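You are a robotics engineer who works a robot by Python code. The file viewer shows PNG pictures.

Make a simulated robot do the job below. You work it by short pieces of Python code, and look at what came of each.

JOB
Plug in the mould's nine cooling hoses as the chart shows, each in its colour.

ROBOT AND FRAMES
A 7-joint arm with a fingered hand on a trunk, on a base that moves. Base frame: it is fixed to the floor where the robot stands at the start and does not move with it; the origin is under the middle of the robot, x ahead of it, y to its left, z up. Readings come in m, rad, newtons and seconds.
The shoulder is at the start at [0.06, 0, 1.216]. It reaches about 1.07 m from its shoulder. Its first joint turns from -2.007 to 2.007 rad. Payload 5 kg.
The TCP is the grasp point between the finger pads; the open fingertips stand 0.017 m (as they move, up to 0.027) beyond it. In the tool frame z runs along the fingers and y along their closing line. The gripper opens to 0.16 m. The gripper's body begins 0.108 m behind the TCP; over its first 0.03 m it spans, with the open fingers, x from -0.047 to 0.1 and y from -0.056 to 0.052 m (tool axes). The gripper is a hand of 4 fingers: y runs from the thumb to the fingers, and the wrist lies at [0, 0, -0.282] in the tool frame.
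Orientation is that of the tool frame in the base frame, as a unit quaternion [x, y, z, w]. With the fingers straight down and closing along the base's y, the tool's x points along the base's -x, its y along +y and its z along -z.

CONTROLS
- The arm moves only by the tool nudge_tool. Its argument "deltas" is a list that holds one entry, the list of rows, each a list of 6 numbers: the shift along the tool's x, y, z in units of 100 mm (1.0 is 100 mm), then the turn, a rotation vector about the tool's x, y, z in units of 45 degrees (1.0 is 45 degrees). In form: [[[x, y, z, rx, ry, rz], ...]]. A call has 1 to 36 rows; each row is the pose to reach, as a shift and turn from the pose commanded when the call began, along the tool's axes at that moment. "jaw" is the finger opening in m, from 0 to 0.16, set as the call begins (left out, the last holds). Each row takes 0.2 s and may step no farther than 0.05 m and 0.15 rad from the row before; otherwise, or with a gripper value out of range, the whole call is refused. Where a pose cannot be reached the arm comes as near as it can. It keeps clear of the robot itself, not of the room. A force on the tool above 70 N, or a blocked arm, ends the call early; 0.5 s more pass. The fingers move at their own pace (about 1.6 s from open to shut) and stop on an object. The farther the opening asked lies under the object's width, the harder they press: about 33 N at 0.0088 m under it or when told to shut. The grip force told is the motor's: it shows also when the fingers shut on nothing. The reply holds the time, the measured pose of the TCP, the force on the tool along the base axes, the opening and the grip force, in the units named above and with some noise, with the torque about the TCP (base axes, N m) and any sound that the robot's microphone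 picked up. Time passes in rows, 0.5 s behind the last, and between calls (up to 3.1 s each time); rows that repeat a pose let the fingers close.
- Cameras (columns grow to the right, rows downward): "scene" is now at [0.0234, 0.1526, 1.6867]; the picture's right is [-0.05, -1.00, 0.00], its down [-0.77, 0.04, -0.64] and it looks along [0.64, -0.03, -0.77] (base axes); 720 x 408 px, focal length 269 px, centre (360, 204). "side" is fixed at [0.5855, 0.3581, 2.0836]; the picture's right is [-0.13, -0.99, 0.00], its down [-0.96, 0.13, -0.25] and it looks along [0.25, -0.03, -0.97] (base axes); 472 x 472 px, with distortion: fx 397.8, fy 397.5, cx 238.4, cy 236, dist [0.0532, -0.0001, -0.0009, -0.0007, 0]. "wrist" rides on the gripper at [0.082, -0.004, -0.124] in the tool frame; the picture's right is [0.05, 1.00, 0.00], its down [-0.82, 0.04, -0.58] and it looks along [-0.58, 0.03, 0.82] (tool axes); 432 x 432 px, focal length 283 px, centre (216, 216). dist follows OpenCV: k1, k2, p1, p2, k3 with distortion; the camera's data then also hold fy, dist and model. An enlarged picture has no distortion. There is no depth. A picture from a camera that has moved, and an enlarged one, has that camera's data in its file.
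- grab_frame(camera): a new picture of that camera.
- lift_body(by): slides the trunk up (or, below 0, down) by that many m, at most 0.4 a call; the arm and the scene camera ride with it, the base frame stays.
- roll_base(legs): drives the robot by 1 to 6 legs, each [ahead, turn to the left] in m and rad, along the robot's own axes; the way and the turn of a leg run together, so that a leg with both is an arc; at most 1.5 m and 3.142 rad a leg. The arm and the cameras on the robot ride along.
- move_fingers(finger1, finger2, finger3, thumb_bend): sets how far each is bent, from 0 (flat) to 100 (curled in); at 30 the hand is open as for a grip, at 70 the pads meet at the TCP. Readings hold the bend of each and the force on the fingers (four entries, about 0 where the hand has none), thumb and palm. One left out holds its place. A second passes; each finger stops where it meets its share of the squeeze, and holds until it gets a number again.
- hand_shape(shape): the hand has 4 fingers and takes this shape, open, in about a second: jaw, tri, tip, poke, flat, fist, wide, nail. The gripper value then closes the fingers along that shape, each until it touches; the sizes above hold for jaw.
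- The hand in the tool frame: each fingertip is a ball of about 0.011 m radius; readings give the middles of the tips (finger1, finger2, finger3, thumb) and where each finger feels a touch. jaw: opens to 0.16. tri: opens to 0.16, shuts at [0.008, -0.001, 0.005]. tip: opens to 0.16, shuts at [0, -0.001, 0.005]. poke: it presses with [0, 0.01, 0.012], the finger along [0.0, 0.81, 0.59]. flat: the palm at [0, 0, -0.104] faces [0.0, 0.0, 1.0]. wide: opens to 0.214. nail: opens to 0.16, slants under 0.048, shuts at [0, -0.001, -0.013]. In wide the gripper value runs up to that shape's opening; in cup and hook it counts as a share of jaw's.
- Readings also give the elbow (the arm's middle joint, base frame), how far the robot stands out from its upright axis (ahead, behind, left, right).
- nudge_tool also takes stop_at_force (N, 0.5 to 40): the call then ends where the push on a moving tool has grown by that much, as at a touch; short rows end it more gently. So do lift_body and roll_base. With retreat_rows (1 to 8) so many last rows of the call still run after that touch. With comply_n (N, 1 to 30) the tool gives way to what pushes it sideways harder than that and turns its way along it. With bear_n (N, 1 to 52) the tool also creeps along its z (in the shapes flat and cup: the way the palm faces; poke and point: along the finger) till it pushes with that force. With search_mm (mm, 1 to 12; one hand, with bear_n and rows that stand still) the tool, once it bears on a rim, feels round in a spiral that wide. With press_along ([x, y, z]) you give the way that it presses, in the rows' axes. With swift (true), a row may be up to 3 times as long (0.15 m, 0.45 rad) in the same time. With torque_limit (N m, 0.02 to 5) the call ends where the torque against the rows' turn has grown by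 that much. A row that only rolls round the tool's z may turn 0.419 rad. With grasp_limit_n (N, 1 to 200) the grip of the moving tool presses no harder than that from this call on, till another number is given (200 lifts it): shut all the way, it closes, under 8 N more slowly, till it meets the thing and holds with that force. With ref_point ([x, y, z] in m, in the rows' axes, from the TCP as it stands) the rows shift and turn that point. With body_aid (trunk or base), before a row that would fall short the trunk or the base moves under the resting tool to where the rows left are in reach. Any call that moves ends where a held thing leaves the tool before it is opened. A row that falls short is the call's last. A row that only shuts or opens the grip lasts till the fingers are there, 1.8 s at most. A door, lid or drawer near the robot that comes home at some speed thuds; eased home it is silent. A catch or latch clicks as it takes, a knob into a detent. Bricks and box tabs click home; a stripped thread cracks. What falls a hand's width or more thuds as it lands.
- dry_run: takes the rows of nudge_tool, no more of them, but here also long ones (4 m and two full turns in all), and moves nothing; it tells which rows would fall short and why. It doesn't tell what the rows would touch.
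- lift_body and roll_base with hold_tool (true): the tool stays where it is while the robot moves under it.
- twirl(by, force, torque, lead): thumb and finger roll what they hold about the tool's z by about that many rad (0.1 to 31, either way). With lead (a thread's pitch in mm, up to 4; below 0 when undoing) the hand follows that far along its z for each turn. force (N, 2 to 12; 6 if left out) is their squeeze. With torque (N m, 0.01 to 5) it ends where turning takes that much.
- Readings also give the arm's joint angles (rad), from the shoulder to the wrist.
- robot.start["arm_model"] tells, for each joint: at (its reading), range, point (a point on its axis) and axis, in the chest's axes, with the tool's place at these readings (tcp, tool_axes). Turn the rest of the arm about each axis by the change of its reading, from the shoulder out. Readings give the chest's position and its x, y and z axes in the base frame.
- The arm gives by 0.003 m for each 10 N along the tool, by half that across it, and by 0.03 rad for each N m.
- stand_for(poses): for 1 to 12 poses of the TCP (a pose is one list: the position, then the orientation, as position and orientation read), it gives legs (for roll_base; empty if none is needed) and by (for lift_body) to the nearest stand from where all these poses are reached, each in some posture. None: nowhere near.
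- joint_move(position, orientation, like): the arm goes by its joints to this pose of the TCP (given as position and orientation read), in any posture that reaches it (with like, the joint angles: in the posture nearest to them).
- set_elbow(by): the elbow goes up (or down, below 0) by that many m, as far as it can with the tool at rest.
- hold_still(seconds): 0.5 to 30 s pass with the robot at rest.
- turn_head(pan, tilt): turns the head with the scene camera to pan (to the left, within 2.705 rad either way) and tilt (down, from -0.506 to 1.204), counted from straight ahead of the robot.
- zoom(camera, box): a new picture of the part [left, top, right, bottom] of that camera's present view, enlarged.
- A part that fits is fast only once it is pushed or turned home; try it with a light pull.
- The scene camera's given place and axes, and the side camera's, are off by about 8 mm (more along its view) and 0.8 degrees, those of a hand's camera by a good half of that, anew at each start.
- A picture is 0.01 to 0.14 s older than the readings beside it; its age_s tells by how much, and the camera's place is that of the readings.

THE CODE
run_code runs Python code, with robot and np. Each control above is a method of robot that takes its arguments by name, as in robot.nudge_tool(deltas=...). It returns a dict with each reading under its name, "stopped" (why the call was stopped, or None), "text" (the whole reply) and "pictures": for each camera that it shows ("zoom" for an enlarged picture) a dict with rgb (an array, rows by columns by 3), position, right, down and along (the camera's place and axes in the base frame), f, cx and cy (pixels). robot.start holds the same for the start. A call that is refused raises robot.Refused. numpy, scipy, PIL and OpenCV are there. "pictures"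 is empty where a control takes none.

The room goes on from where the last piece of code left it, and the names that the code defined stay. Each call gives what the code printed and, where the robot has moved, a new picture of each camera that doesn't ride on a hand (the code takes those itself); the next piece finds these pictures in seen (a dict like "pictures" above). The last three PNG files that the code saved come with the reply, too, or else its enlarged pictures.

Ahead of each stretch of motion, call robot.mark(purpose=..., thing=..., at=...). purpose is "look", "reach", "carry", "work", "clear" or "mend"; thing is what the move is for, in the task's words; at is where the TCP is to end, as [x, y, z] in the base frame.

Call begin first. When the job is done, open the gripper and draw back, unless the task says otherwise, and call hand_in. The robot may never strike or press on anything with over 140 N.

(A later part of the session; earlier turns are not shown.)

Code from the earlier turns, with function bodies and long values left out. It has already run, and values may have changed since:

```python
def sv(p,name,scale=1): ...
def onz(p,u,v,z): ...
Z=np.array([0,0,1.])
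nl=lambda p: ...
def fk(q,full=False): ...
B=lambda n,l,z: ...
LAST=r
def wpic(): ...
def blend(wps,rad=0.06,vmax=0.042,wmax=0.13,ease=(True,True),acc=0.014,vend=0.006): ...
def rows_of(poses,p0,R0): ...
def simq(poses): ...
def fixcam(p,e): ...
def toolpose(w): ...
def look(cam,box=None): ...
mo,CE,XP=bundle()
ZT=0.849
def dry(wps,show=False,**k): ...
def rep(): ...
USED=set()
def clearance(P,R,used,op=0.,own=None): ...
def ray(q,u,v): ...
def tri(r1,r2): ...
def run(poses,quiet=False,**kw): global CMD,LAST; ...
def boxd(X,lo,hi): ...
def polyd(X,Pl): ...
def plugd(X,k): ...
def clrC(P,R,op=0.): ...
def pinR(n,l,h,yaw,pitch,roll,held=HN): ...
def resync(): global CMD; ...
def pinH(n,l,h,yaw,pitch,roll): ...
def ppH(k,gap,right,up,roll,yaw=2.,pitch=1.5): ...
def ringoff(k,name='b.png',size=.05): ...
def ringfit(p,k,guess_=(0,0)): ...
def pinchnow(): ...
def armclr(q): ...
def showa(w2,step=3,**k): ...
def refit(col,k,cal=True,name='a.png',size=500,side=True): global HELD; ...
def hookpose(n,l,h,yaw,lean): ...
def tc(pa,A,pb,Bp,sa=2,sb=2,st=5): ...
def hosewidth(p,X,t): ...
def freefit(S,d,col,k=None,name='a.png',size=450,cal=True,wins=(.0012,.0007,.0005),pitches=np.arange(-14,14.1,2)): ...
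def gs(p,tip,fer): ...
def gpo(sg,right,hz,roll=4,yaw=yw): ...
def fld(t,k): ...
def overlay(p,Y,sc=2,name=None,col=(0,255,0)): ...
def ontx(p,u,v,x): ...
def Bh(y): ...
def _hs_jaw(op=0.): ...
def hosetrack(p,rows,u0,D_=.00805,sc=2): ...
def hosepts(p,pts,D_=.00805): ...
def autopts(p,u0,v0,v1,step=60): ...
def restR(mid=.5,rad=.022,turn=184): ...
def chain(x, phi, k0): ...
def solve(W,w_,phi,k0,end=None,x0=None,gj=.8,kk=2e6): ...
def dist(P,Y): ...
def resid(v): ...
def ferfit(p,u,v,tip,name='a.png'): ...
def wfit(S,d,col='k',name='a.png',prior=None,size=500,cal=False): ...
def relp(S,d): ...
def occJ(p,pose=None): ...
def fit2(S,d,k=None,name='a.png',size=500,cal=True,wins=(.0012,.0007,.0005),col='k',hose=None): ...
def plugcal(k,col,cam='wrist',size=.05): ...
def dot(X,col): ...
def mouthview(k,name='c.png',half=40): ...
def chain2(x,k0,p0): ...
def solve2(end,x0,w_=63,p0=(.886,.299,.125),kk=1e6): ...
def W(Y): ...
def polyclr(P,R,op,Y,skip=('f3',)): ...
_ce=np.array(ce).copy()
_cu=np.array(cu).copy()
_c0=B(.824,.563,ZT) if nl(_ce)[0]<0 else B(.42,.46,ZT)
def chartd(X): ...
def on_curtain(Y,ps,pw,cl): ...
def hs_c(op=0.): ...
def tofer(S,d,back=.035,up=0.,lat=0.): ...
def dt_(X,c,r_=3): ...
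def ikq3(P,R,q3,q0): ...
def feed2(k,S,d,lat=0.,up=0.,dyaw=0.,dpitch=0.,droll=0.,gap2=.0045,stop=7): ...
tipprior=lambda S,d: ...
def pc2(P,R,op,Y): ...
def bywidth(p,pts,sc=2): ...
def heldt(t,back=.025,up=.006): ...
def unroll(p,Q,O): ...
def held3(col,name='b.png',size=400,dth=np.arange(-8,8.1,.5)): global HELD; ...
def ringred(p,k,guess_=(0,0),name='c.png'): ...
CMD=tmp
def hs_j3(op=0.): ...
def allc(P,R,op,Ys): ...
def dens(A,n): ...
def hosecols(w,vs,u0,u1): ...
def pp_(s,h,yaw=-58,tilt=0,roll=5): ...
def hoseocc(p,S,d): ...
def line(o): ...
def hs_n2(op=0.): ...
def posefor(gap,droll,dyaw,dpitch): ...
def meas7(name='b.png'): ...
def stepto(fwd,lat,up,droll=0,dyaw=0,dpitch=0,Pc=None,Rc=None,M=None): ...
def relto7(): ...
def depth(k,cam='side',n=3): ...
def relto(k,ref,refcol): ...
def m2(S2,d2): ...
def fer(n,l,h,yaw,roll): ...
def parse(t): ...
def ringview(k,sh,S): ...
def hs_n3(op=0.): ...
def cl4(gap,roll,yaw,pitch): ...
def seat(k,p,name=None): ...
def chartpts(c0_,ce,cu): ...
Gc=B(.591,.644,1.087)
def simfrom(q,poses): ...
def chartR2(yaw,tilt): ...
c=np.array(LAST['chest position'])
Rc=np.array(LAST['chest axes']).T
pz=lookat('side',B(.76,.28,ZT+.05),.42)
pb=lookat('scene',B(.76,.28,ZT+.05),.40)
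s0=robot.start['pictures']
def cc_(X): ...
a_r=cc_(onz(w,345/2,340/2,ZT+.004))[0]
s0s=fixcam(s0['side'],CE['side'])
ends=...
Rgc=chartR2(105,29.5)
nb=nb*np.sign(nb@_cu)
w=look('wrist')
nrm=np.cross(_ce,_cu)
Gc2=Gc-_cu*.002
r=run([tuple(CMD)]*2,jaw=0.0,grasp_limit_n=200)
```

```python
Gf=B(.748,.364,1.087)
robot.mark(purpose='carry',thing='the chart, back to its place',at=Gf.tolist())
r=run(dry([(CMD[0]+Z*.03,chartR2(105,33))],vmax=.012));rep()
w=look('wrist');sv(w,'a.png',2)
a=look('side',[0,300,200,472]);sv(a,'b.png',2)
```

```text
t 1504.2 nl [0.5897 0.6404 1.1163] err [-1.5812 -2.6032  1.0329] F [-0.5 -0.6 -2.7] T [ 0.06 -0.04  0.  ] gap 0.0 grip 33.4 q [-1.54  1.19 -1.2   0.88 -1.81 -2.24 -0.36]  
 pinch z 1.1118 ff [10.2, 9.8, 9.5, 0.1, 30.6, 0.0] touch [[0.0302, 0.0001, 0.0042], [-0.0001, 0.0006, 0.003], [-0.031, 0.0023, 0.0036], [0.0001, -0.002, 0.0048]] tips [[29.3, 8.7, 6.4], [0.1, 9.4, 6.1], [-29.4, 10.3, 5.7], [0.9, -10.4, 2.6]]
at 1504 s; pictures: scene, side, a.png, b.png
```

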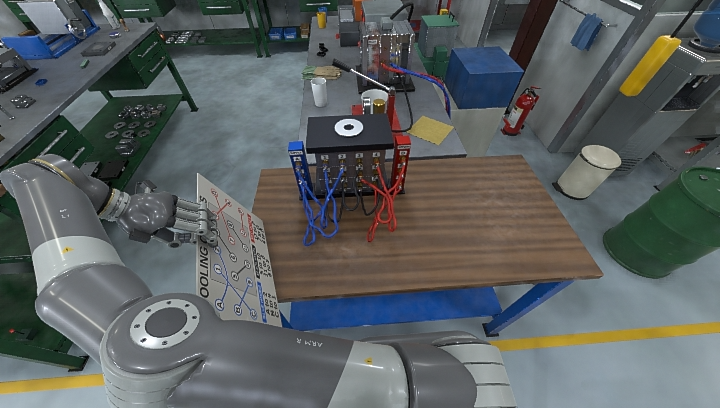

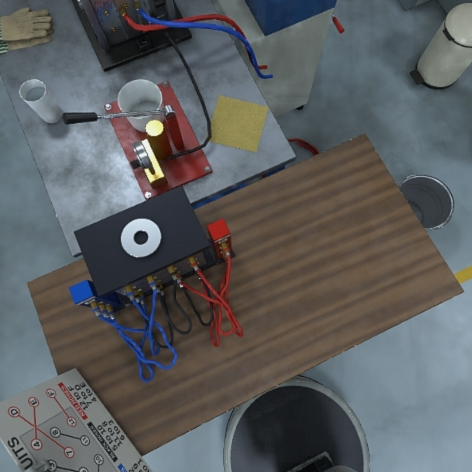

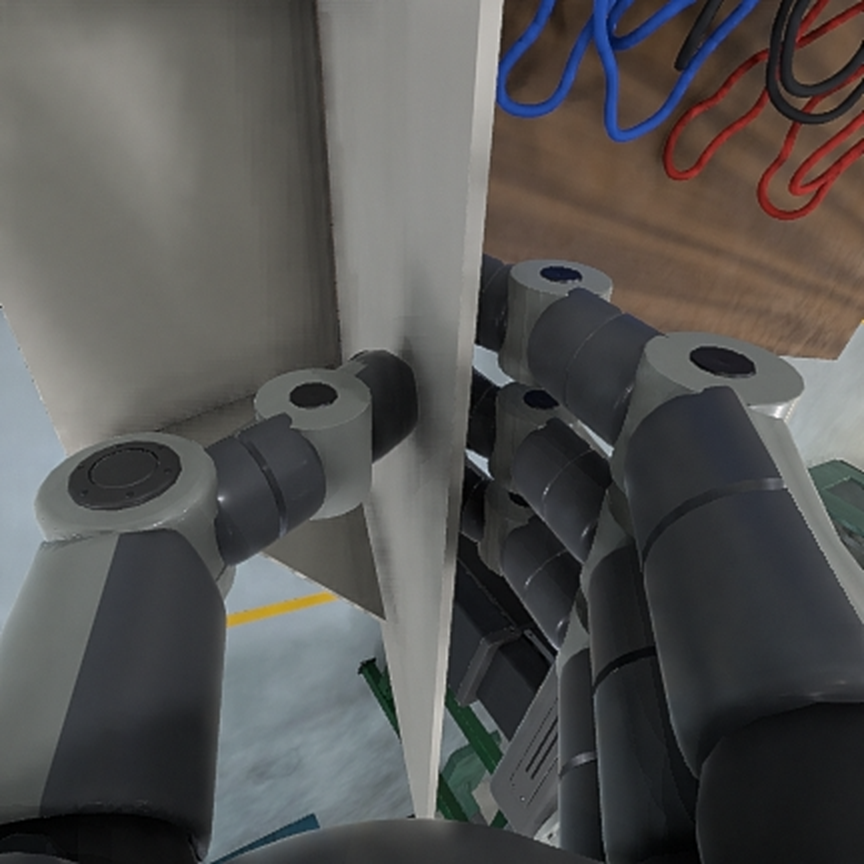

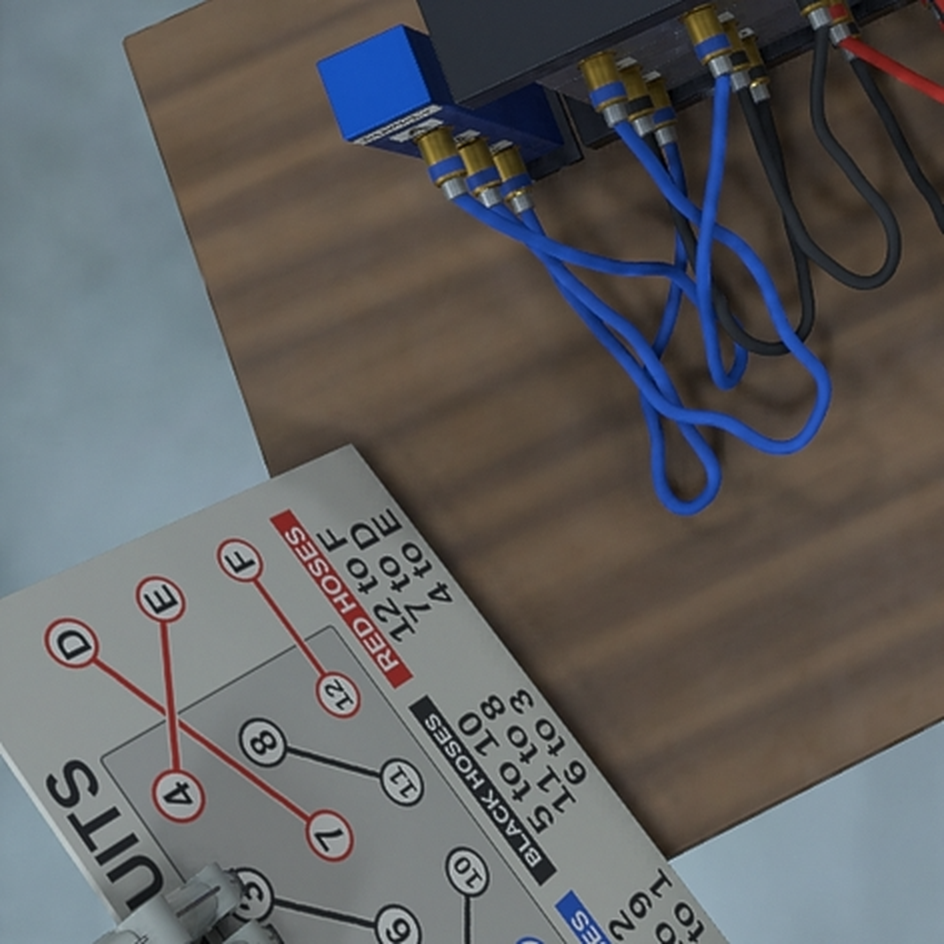

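```python
def hang(uvs):
    w=look('wrist');P,R=toolpose(w);g=P+R@np.array([0,-.0008,.004]);out=[]
    for uv in uvs:
        o,dv=ray(w,uv[0]/2-.25,uv[1]/2-.25);ts=np.linspace(.1,.7,3000);X=o+np.outer(ts,dv);v=(X-g)@R;rr=np.hypot(v[:,1],v[:,2]);i=np.abs(rr-.264).argmin()
        out.append((np.degrees(np.arctan2(v[i,1],v[i,2])).round(1),(nl(X[i])-[0,0,ZT]).round(3)))
    return out
print(hang([(319,10),(329,180),(339,335)]))
zc=1.135
cw=[(B(.575,.648,zc),chartR2(95,31)),(B(.548,.65,zc),chartR2(75,30)),(B(.518,.63,zc),chartR2(60,30)),(B(.495,.595,zc),chartR2(45,30)),(B(.475,.545,zc),chartR2(30,30)),(B(.495,.45,zc),chartR2(15,30)),(B(.545,.368,zc-.008),chartR2(2.8,30))]
ps=blend([tuple(CMD)]+cw,vmax=.03,wmax=.1,acc=.008);Q=simq(ps)
for (P,R),q in list(zip(ps,Q))[::2]+[(ps[-1],Q[-1])]:
    pts=c+fk(q[:7],True)[2]@Rc.T;print(nl(P).round(3),q.round(2),'elbow',nl(pts[3]).round(2),'wrist',nl(pts[5]).round(2))
print(robot.dry_run(deltas=[rows_of(ps[:36],*CMD)])['text'].split('\nfingertips')[0])
```

```text
[(np.float64(-14.2), array([0.697, 0.58 , 0.014])), (np.float64(-14.1), array([0.614, 0.557, 0.015])), (np.float64(-13.7), array([0.511, 0.527, 0.016]))]
[0.588 0.644 1.119] [-1.51  1.19 -1.17  0.83 -1.78 -2.3  -0.27  0.  ] elbow [0.29 0.5  1.34] wrist [0.55 0.79 1.36]
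[0.575 0.648 1.133] [-1.45  1.16 -1.07  0.76 -1.69 -2.45  0.01  0.  ] elbow [0.31 0.49 1.35] wrist [0.56 0.79 1.37]
[0.559 0.649 1.135] [-1.39  1.13 -0.95  0.71 -1.59 -2.59  0.35  0.  ] elbow [0.33 0.48 1.36] wrist [0.58 0.79 1.38]
[0.542 0.645 1.135] [-1.38  1.09 -0.89  0.76 -1.54 -2.63  0.58  0.  ] elbow [0.33 0.48 1.37] wrist [0.59 0.78 1.38]
[0.52  0.629 1.135] [-1.43  1.03 -0.92  0.93 -1.53 -2.56  0.66  0.  ] elbow [0.31 0.47 1.39] wrist [0.59 0.75 1.38]
[0.501 0.604 1.135] [-1.5   0.97 -0.99  1.13 -1.54 -2.46  0.7   0.  ] elbow [0.29 0.46 1.42] wrist [0.59 0.71 1.38]
[0.485 0.571 1.135] [-1.57  0.9  -1.08  1.35 -1.56 -2.37  0.71  0.  ] elbow [0.27 0.45 1.44] wrist [0.6  0.66 1.38]
[0.48  0.525 1.135] [-1.63  0.84 -1.18  1.55 -1.59 -2.28  0.69  0.  ] elbow [0.25 0.44 1.46] wrist [0.61 0.59 1.38]
[0.493 0.468 1.135] [-1.62  0.81 -1.28  1.71 -1.61 -2.23  0.63  0.  ] elbow [0.25 0.43 1.47] wrist [0.63 0.51 1.38]
[0.517 0.414 1.131] [-1.55  0.81 -1.34  1.79 -1.63 -2.2   0.58  0.  ] elbow [0.27 0.42 1.47] wrist [0.66 0.44 1.38]
[0.54  0.377 1.128] [-1.46  0.83 -1.36  1.82 -1.63 -2.2   0.54  0.  ] elbow [0.3  0.42 1.47] wrist [0.68 0.39 1.37]
[0.545 0.368 1.127] [-1.44  0.83 -1.36  1.82 -1.63 -2.2   0.54  0.  ] elbow [0.31 0.42 1.47] wrist [0.69 0.37 1.37]
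every row is in reach
at 1504 s; pictures: scene, side
```

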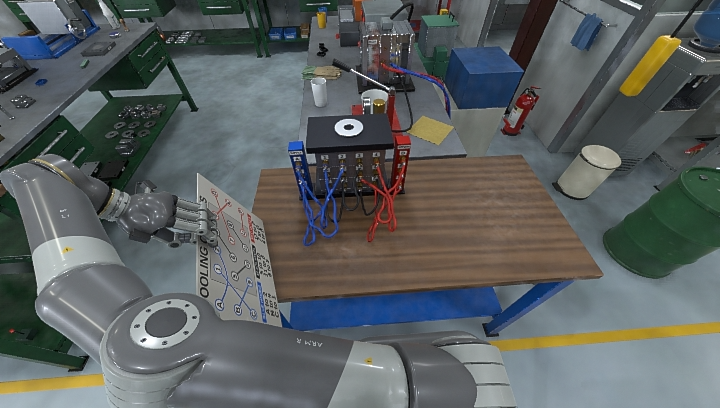

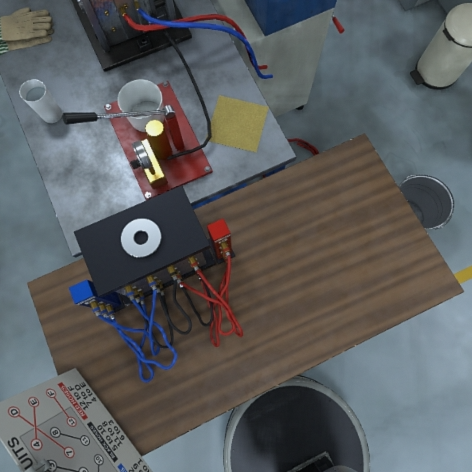

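```python
r=run(ps);rep()
w=look('wrist');sv(w,'a.png',2)
a=look('side',[40,270,300,472]);sv(a,'b.png',2)
```

```text
t 1509.7 nl [0.5462 0.3642 1.1273] err [ 1.1596 -3.8498  0.3   ] F [ 0.3 -0.6 -2.8] T [ 0.   -0.03  0.02] gap 0.0 grip 33.5 q [-1.44  0.82 -1.37  1.82 -1.64 -2.2   0.53]  
 pinch z 1.1238 ff [9.9, 9.9, 9.9, 0.0, 30.5, 0.0] touch [[0.0297, 0.0006, 0.0046], [0.0005, 0.0013, 0.0042], [-0.03, 0.0007, 0.0037], [0.0, -0.0013, 0.0048]] tips [[29.7, 9.2, 7.3], [0.1, 9.4, 6.1], [-29.6, 9.4, 6.0], [0.9, -10.4, 2.6]]
at 1510 s; pictures: scene, side, a.png, b.png
```

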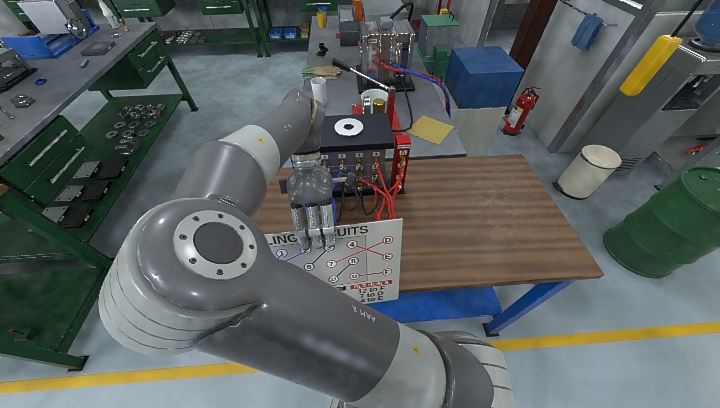

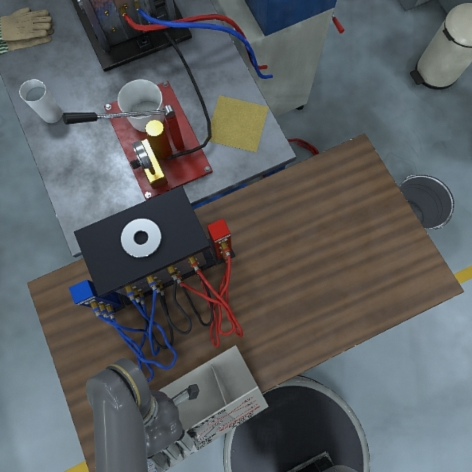

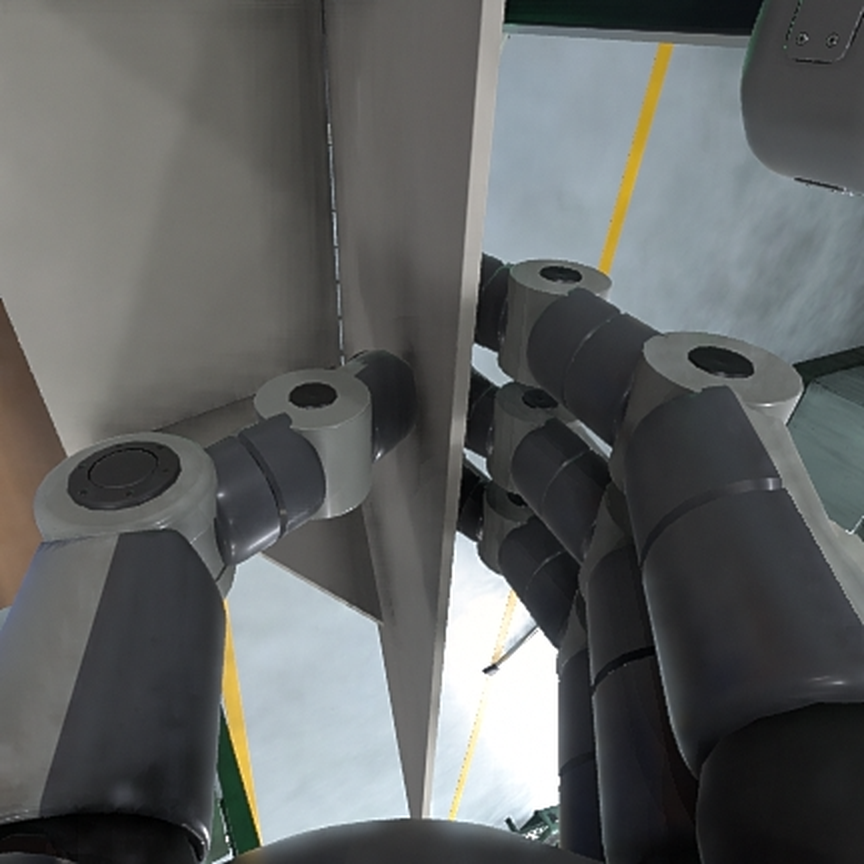

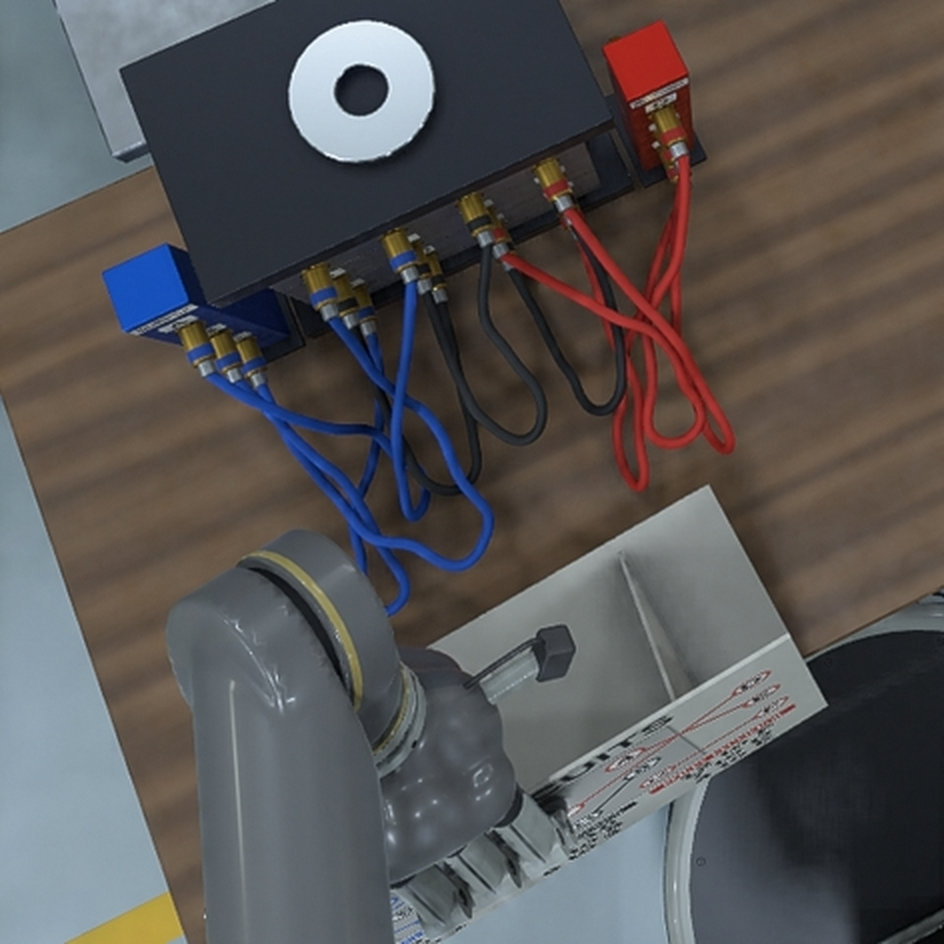

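```python
for nm_,uv,z in (('rear right',(709,486),.064),('rear mid',(445,636),.064),('rib rear',(620,552),.062),('front right',(828,706),.02),('top right',(789,634),.305)):
    print(nm_,nl(onz(a,uv[0]/2-.25,uv[1]/2-.25,ZT+z)))
for nm_,uv,z in (('11 leg',(548,340),.06),('11 leg',(578,390),.075),('6-3 right',(546,405),.12),('12-F left',(616,440),.035),('12-F apex',(638,487),.02)):
    print(nm_,nl(onz(a,uv[0]/2-.25,uv[1]/2-.25,ZT+z)))
print(hang([(324,10),(332,180),(341,335)]))
```

```text
rear right [0.6658 0.1696 0.913 ]
rear mid [0.6533 0.3959 0.913 ]
rib rear [0.6513 0.252  0.911 ]
front right [0.4779 0.1577 0.869 ]
top right [0.5695 0.1603 1.154 ]
11 leg [0.8221 0.2369 0.909 ]
11 leg [0.7749 0.2304 0.924 ]
6-3 right [0.7712 0.2535 0.969 ]
12-F left [0.7297 0.2216 0.884 ]
12-F apex [0.6895 0.2218 0.869 ]
[(np.float64(-13.6), array([0.473, 0.275, 0.023])), (np.float64(-13.7), array([0.468, 0.361, 0.024])), (np.float64(-13.4), array([0.461, 0.468, 0.025]))]
at 1510 s; pictures: none, as the robot has not moved
```

```python
resync()
lT=.3615
path=[(B(.549,lT,1.101),chartR2(2.5,32)),(B(.574,lT,1.0935),chartR2(2.5,35)),(B(.603,lT,1.0855),chartR2(2.5,36))]
r=run(dry(path,vmax=.012,rad=.008));rep()
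w=look('wrist');sv(w,'a.png',2)
a=look('side',[40,270,300,472]);sv(a,'b.png',2)
```

```text
resync [ 1.8 -3.6  1.6] [-0.06  0.1   0.2 ]
t 1511.8 nl [0.6016 0.3613 1.086 ] err [-1.414  -0.2179  0.5   ] F [0.2 0.  2.1] T [-0.13  0.07 -0.06] gap 0.0 grip 33.4 q [-1.16  0.94 -1.15  1.61 -1.55 -2.3   0.6 ]  
 pinch z 1.0795 ff [12.1, 10.5, 9.3, 0.0, 30.7, 0.1] touch [[0.03, 0.0012, 0.0054], [0.0001, 0.0003, 0.0048], [-0.0299, 0.0011, 0.0047], [-0.0008, -0.0012, 0.0043]] tips [[29.7, 9.2, 7.3], [0.1, 9.4, 6.1], [-29.6, 9.4, 6.0], [0.9, -10.4, 2.6]]
at 1512 s; pictures: scene, side, a.png, b.png
```

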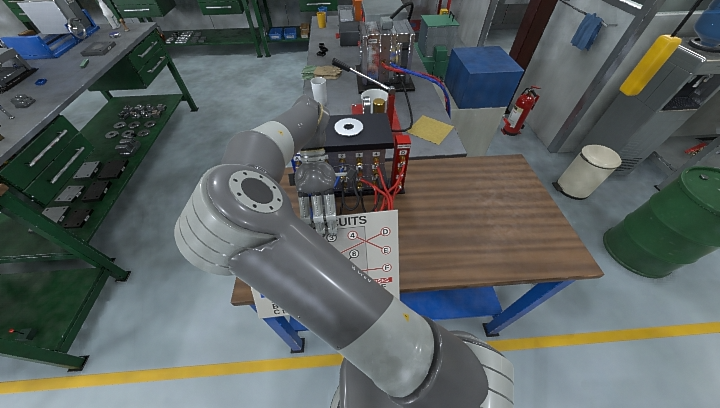

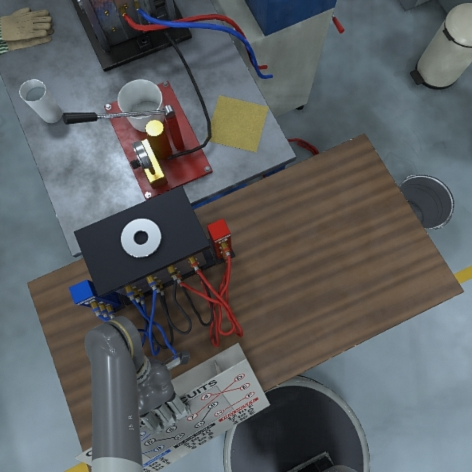

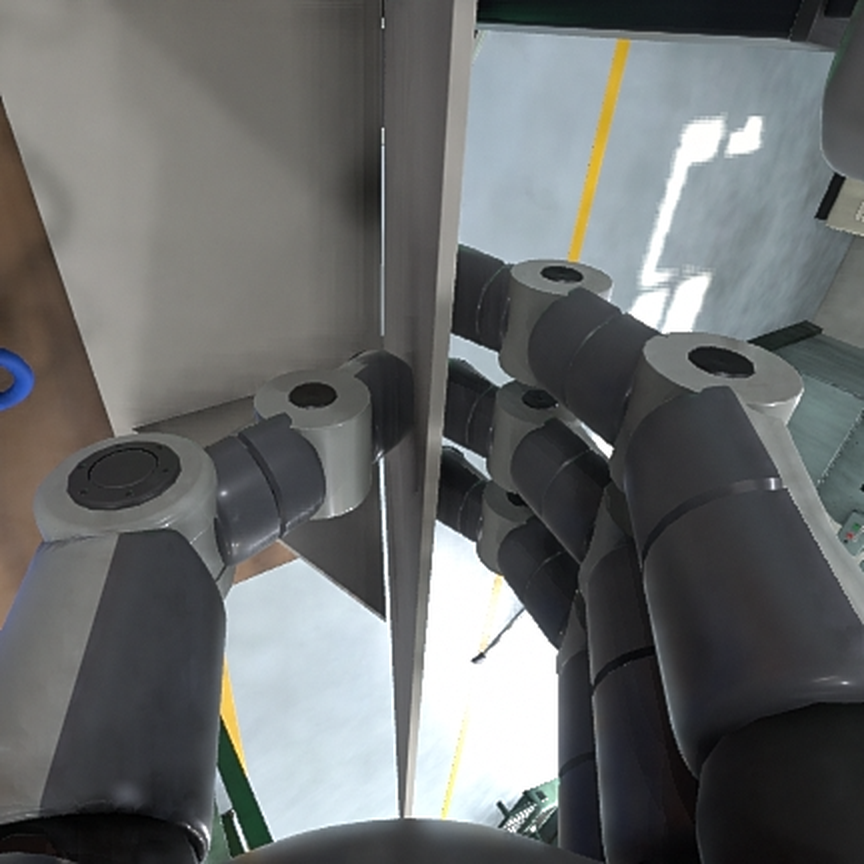

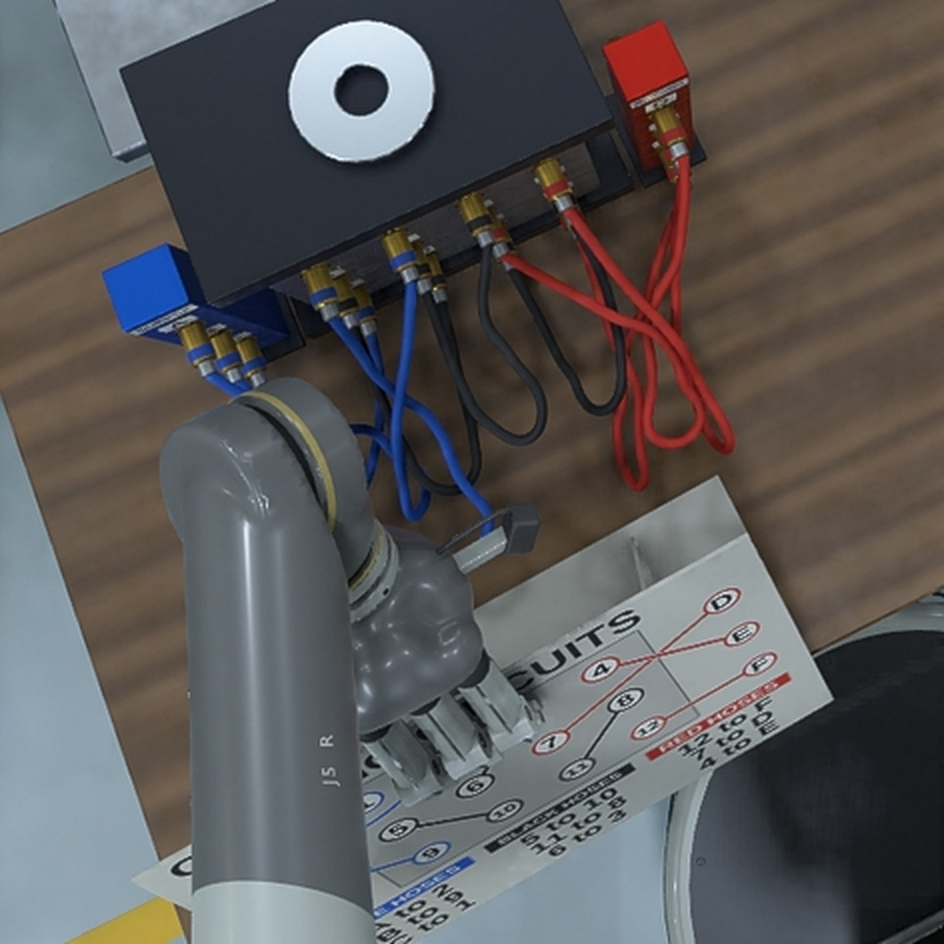

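```python
import inspect
print(CMD)
a=look('side',[40,270,300,472])
```

```text
[array([0.4618, 0.5301, 1.0855]), array([[ 0.3502, -0.7578, -0.5506],
       [-0.9367, -0.2833, -0.2058],
       [-0.    ,  0.5878, -0.809 ]])]
at 1512 s; pictures: 6695_zoom.png
```

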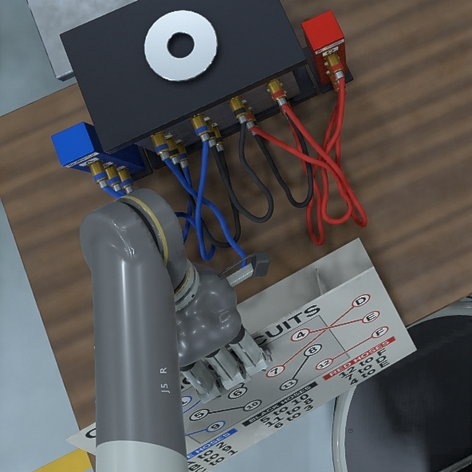

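```python
print(LAST['text'])
for nm,(u,v,z) in dict(br=(415,345,0.003),tr=(360,238,0.26)).items():
    print(nm,nl(onz(a,u,v,ZT+z)))
s=look('scene',[180,60,620,408])
b=look('side',[0,150,322,472])
```

```text
time: 1511.8
position: [0.4605, 0.5295, 1.086]
orientation: [0.781, -0.544, -0.176, 0.252]
force: [0.2, 0.1, 2.1]
wrist_torque: [-0.15, 0.03, -0.06]
finger_gap: 0.0
grasp_force: 33.4
shape: jaw
bend: [71.0, 71.0, 71.0, 70.0]
finger forces: [12.1, 10.5, 9.3, 0.0, 30.7, 0.1]
fingertips: [[0.0297, 0.0092, 0.0073], [0.0001, 0.0094, 0.0061], [-0.0296, 0.0094, 0.006], [0.0009, -0.0104, 0.0026]]
touch: [[0.03, 0.0012, 0.0054], [0.0001, 0.0003, 0.0048], [-0.0299, 0.0011, 0.0047], [-0.0008, -0.0012, 0.0043]]
joint angles: [-1.155, 0.937, -1.154, 1.611, -1.546, -2.295, 0.599]
elbow: [0.2487, 0.519, 1.4295]
joints allow a turn about the tool's z of: [2.269, -3.84]
trunk travel left (down, up): [-0.823, 0.167]
robot x, y, heading: [0.1154, 0.1831, 0.3]
stands out: [0.664, 0.302, 0.36, 0.345]
chest position: [0.1142, 0.1829, 1.2132]
chest axes: [[0.9553, 0.2957, 0.0002], [-0.2957, 0.9553, -0.0001], [-0.0002, 0.0, 1.0]]
head pan, tilt: [-0.051, 0.876]
br [0.4845 0.1509 0.852 ]
tr [0.6691 0.158  1.109 ]
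at 1512 s; pictures: 6696_zoom.png, 6697_zoom.png
```

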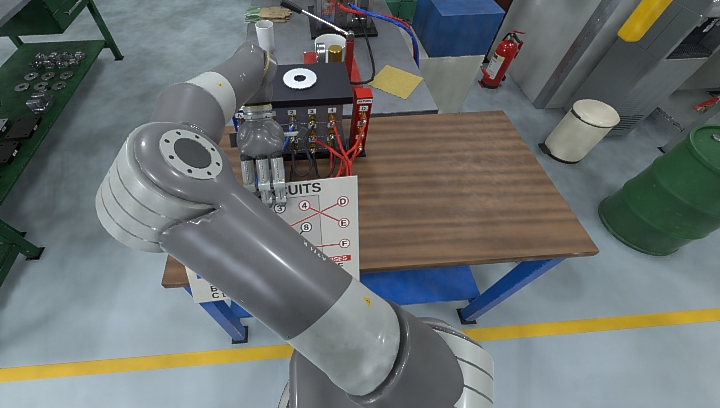

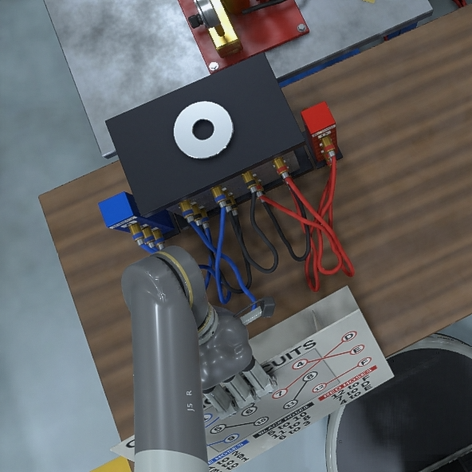

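```python
print('foot rear right',nl(onz(a,360,238,ZT+.003)))
robot.mark(purpose='carry',thing='the chart, back to its place',at=[float(x) for x in B(.750,.3615,1.086)])
r=run(dry([(B(.683,.3615,1.086),chartR2(2.5,34))],vmax=.014))
print(LAST['force'],LAST['wrist_torque'])
a=look('side',[40,270,300,472])
a2=look('side',[130,290,260,400])
```

```text
foot rear right [0.6682 0.1587 0.852 ]
t 1513.6 nl [0.6829 0.3616 1.0852] err [-0.1434  0.0828 -0.8   ] F [-0.4 -1.6  0.6] T [-0.13  0.11 -0.03] gap 0.0 grip 33.1 q [-0.93  0.99 -1.02  1.32 -1.5  -2.38  0.74]  
[0.1, -1.7, 0.6] [-0.16, 0.06, -0.03]
at 1514 s; pictures: scene, side, 6700_zoom.png, 6701_zoom.png
```

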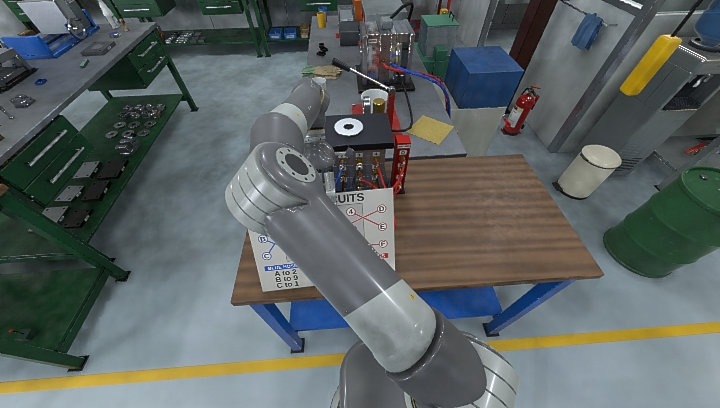

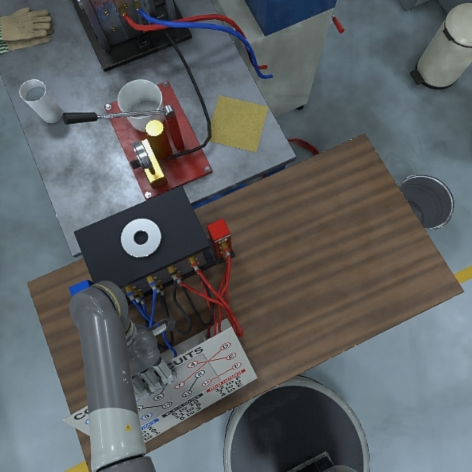

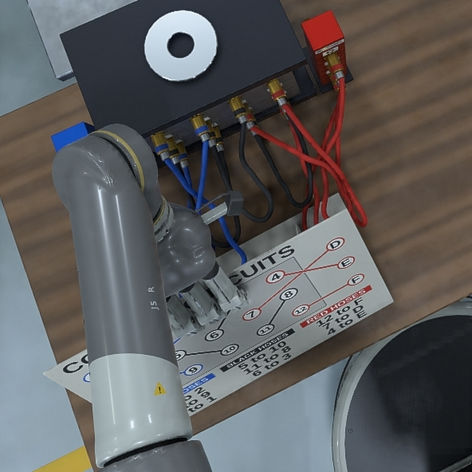

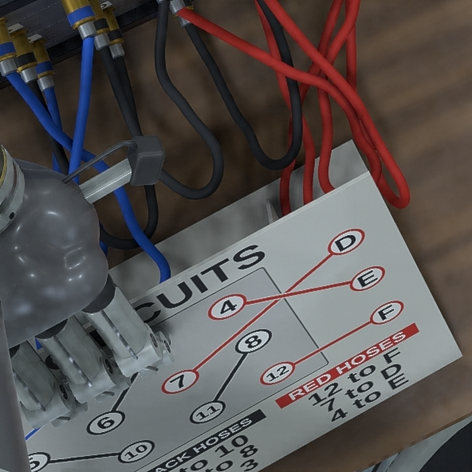

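```python
for nm,(u,v,z) in dict(br=(461,355,0.003),tr=(371,173,0.26),foot=(353,140,.003),rib=(270,203,.01)).items():
    print(nm,nl(onz(a2,u,v,ZT+z)))
print('tl',nl(onz(a,44,374,ZT+.26)))
w=wpic();sv(w['rgb'],'w1') if False else None
from PIL import Image
Image.fromarray(w['rgb']).resize((864,864)).save('w1.png')
print({k:round(depth(k)*1,2) if not isinstance(depth(k),tuple) else depth(k) for k in []})
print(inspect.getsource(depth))
```

```text
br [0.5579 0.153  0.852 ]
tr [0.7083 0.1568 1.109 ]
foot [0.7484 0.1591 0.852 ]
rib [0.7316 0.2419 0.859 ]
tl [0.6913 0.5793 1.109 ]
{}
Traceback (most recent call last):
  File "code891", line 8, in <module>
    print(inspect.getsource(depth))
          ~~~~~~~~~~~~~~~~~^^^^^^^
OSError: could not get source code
at 1514 s; pictures: w1.png
```

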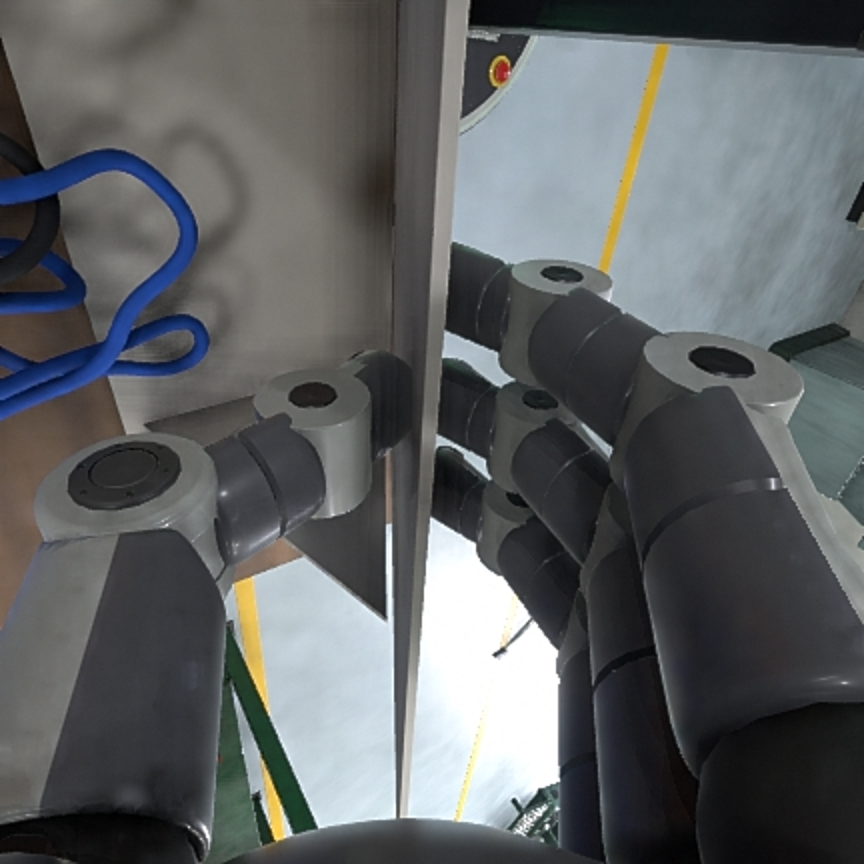

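```python
r=run(dry([(B(.755,.3625,1.0862),chartR2(2.5,31.5))],vmax=.012))
print(LAST['force'],LAST['wrist_torque'])
a=look('side',[40,270,300,472])
a2=look('side',[130,270,260,380])
w=wpic();Image.fromarray(w['rgb']).resize((864,864)).save('w1.png')
Image.fromarray(a['rgb']).resize((944,944)).save('a1.png');Image.fromarray(a2['rgb']).resize((944,944)).save('a2.png')
```

```text
t 1515.3 nl [0.7534 0.3632 1.0866] err [-1.6029  0.6619  0.4   ] F [ 0.5  0.  -1.2] T [-0.12  0.07 -0.04] gap 0.0 grip 33.5 q [-0.74  1.06 -0.89  1.01 -1.45 -2.46  0.9 ]  
[0.5, 0.2, -1.2] [-0.14, 0.03, -0.04]
at 1515 s; pictures: scene, side, w1.png, a1.png, a2.png
```

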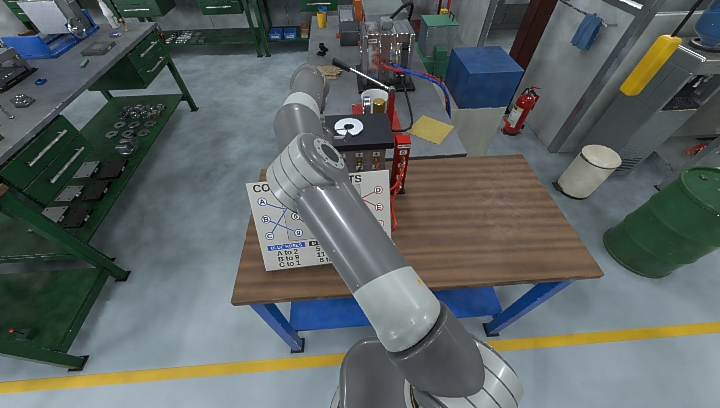

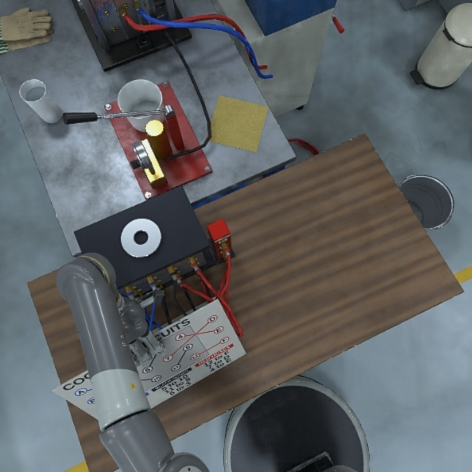

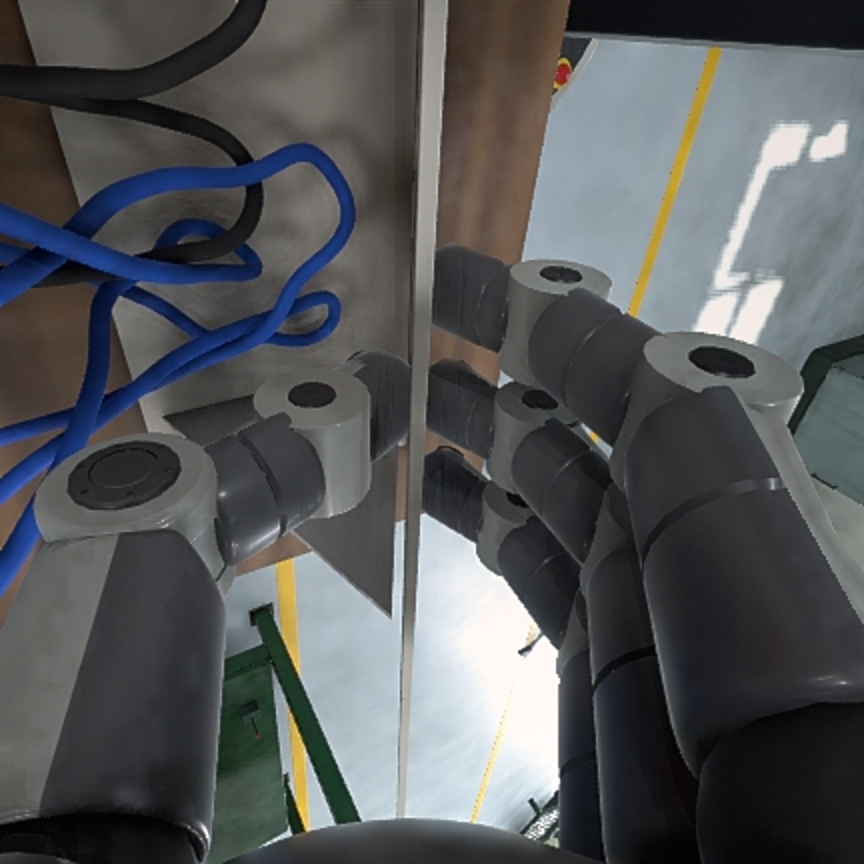

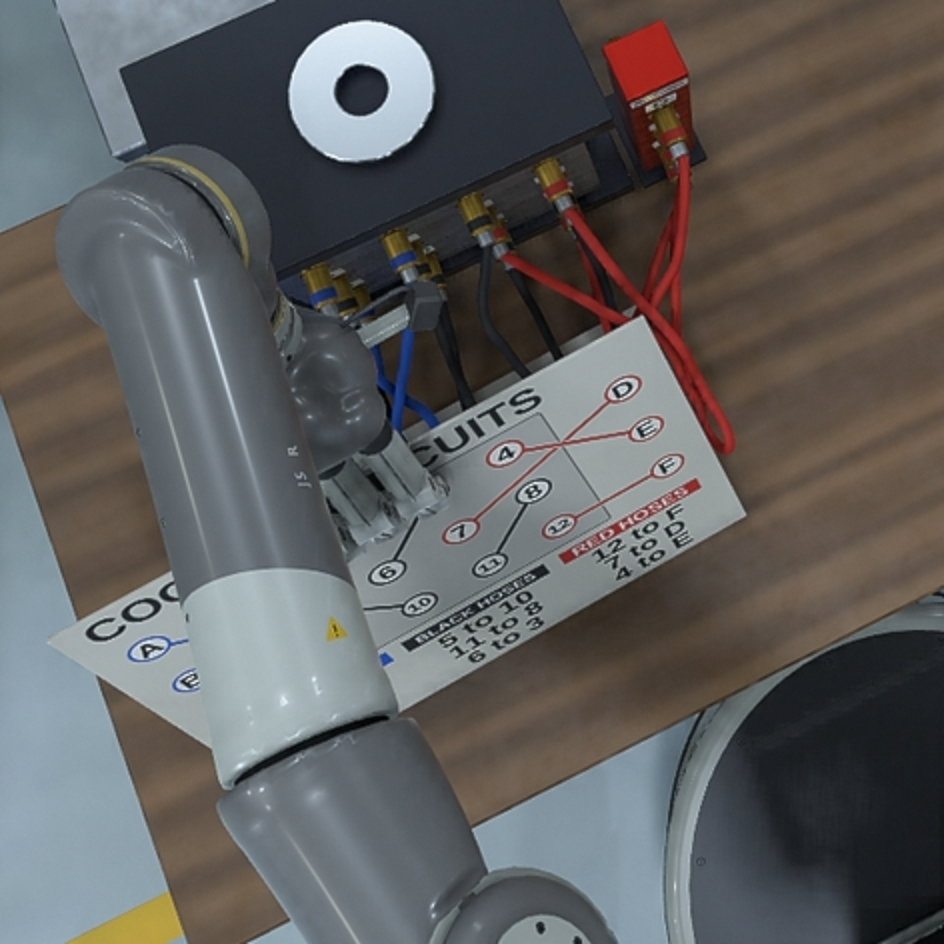

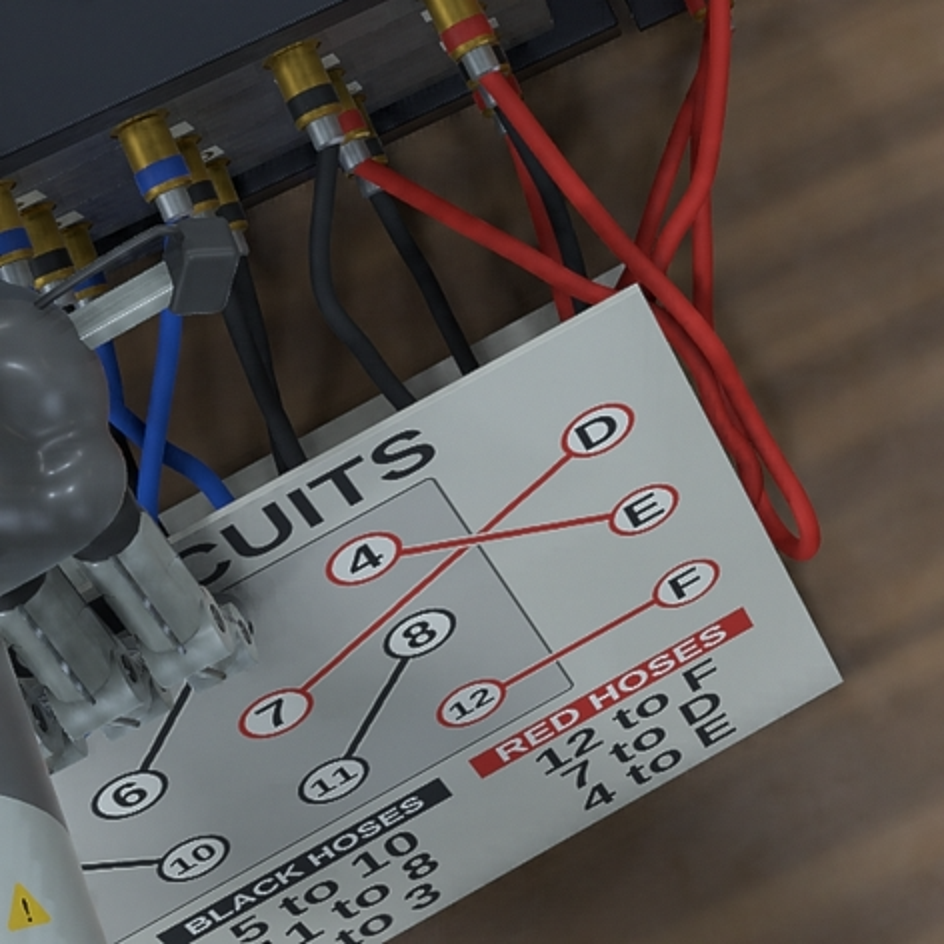

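```python
for nm,(p,u,v,z) in dict(br=(a2,843,681,0.003),tr=(a2,639,285,0.26),tl=(a,47,641,.26)).items():
    print(nm,nl(onz(p,u/2-.25,v/2-.25,ZT+z)))
P,R=CMD
print(R@np.array([0,0,1.]),R@np.array([0,1.,0]))
wps=[(P-R[:,2]*.07,R),(B(.78,.3625,1.22),chartR2(2.5,20)),(B(.72,.38,1.30),chartR2(2.5,12))]
for p,rr in [(P,R)]+wps:
    print(nl(p),[(round(d*1e3),n) for d,n in clearance(p,rr,USED,.035)[:3]])
ps=dry(wps,show=True,vmax=.035)
```

```text
br [0.6316 0.1527 0.852 ]
tr [0.7834 0.1593 1.109 ]
tl [0.7616 0.5821 1.109 ]
[-0.4894 -0.183  -0.8526] [-0.7986 -0.2986  0.5225]
[0.755  0.3625 1.0862] [(51, 'th-top'), (52, 'th-1'), (64, 'th-face')]
[0.7915 0.3641 1.1459] [(40, 'th-top'), (66, 'th-face'), (80, 'th-1')]
[0.78   0.3625 1.22  ] [(113, 'th-top'), (139, 'th-face'), (149, 'th-mfL')]
[0.72 0.38 1.3 ] [(217, 'th-top'), (242, 'th-face'), (243, 'th-mfL')]
9 rows
[[-0.69  1.06 -0.84  0.94 -1.44 -2.52  0.98  0.  ]
 [-0.59  0.97 -0.71  0.75 -1.39 -2.69  1.23  0.  ]
 [-0.9   0.75 -1.02  1.04 -1.58 -2.44  0.96  0.  ]]
at 1515 s; pictures: scene, side
```

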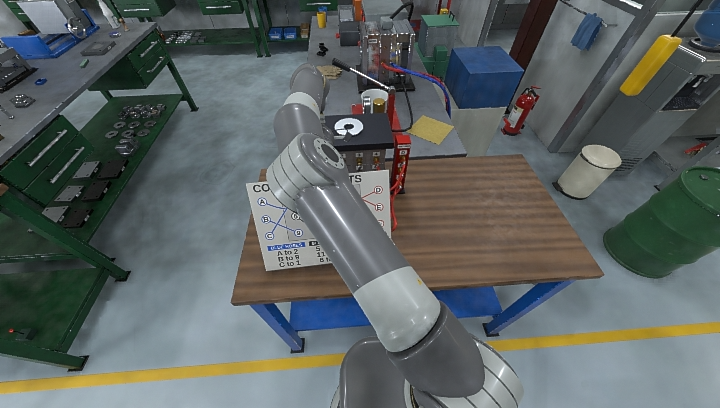

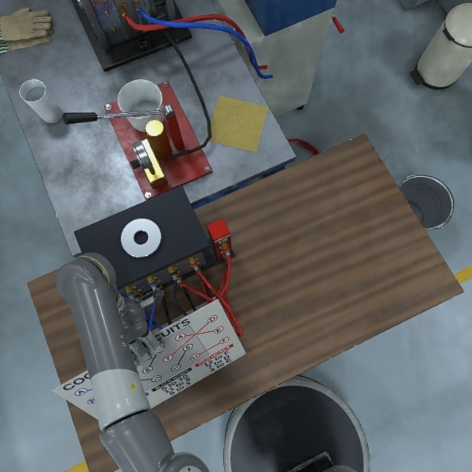

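```python
P,R=CMD
end=B(.60,.45,1.33)
wps=[(P-R[:,2]*.065,R),(B(.775,.365,1.225),chartR2(2.5,22)),(end,chartR2(2.5,14))]
ps=dry(wps,show=True,vmax=.04,rad=[.02,.06])
robot.mark(purpose='clear',thing='the chart',at=[float(x) for x in end])
r=run([(P,R)]+ps,jaw=.05)
print(r['text'])
a=look('side',[40,270,300,472])
a2=look('side',[105,225,255,375])
s=look('scene',[230,100,430,290])
```

```text
12 rows
[[-0.69  1.06 -0.84  0.94 -1.44 -2.52  0.97  0.  ]
 [-0.59  0.96 -0.69  0.75 -1.39 -2.71  1.25  0.  ]
 [-0.91  0.73 -0.95  1.07 -1.56 -2.5   1.05  0.  ]
 [-1.26  0.54 -1.1   1.26 -1.72 -2.38  1.1   0.  ]]
t 1519.5 nl [0.6003 0.4479 1.3296] err [ 0.2958 -2.0788 -0.4   ] F [ 0.5  0.2 -1.4] T [-0.   -0.01  0.  ] gap 0.0495 grip 0.0 q [-1.41  0.49 -1.18  1.31 -1.74 -2.35  1.13]  
time: 1519.5
position: [0.4325, 0.6115, 1.3296]
orientation: [0.814, -0.568, -0.073, 0.098]
force: [0.4, 0.3, -1.4]
wrist_torque: [0.0, -0.01, 0.0]
finger_gap: 0.0495
grasp_force: 0.0
shape: jaw
bend: [58.0, 58.0, 58.0, 57.0]
finger forces: [0.0, 0.0, 0.0, 0.0, 0.0, 0.1]
fingertips: [[0.0295, 0.0354, 0.007], [-0.0005, 0.0344, 0.0063], [-0.0299, 0.0347, 0.0063], [0.0003, -0.0372, 0.0032]]
joint angles: [-1.407, 0.494, -1.182, 1.314, -1.742, -2.354, 1.131]
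elbow: [0.1802, 0.3983, 1.5442]
joints allow a turn about the tool's z of: [1.745, -4.189]
trunk travel left (down, up): [-0.823, 0.167]
robot x, y, heading: [0.1154, 0.1831, 0.3]
stands out: [0.564, 0.302, 0.38, 0.345]
chest position: [0.1147, 0.1831, 1.2141]
chest axes: [[0.9553, 0.2957, -0.0003], [-0.2957, 0.9553, -0.0001], [0.0002, 0.0002, 1.0]]
head pan, tilt: [-0.051, 0.876]
at 1520 s; pictures: scene, side, 6714_zoom.png, 6715_zoom.png, 6716_zoom.png
```

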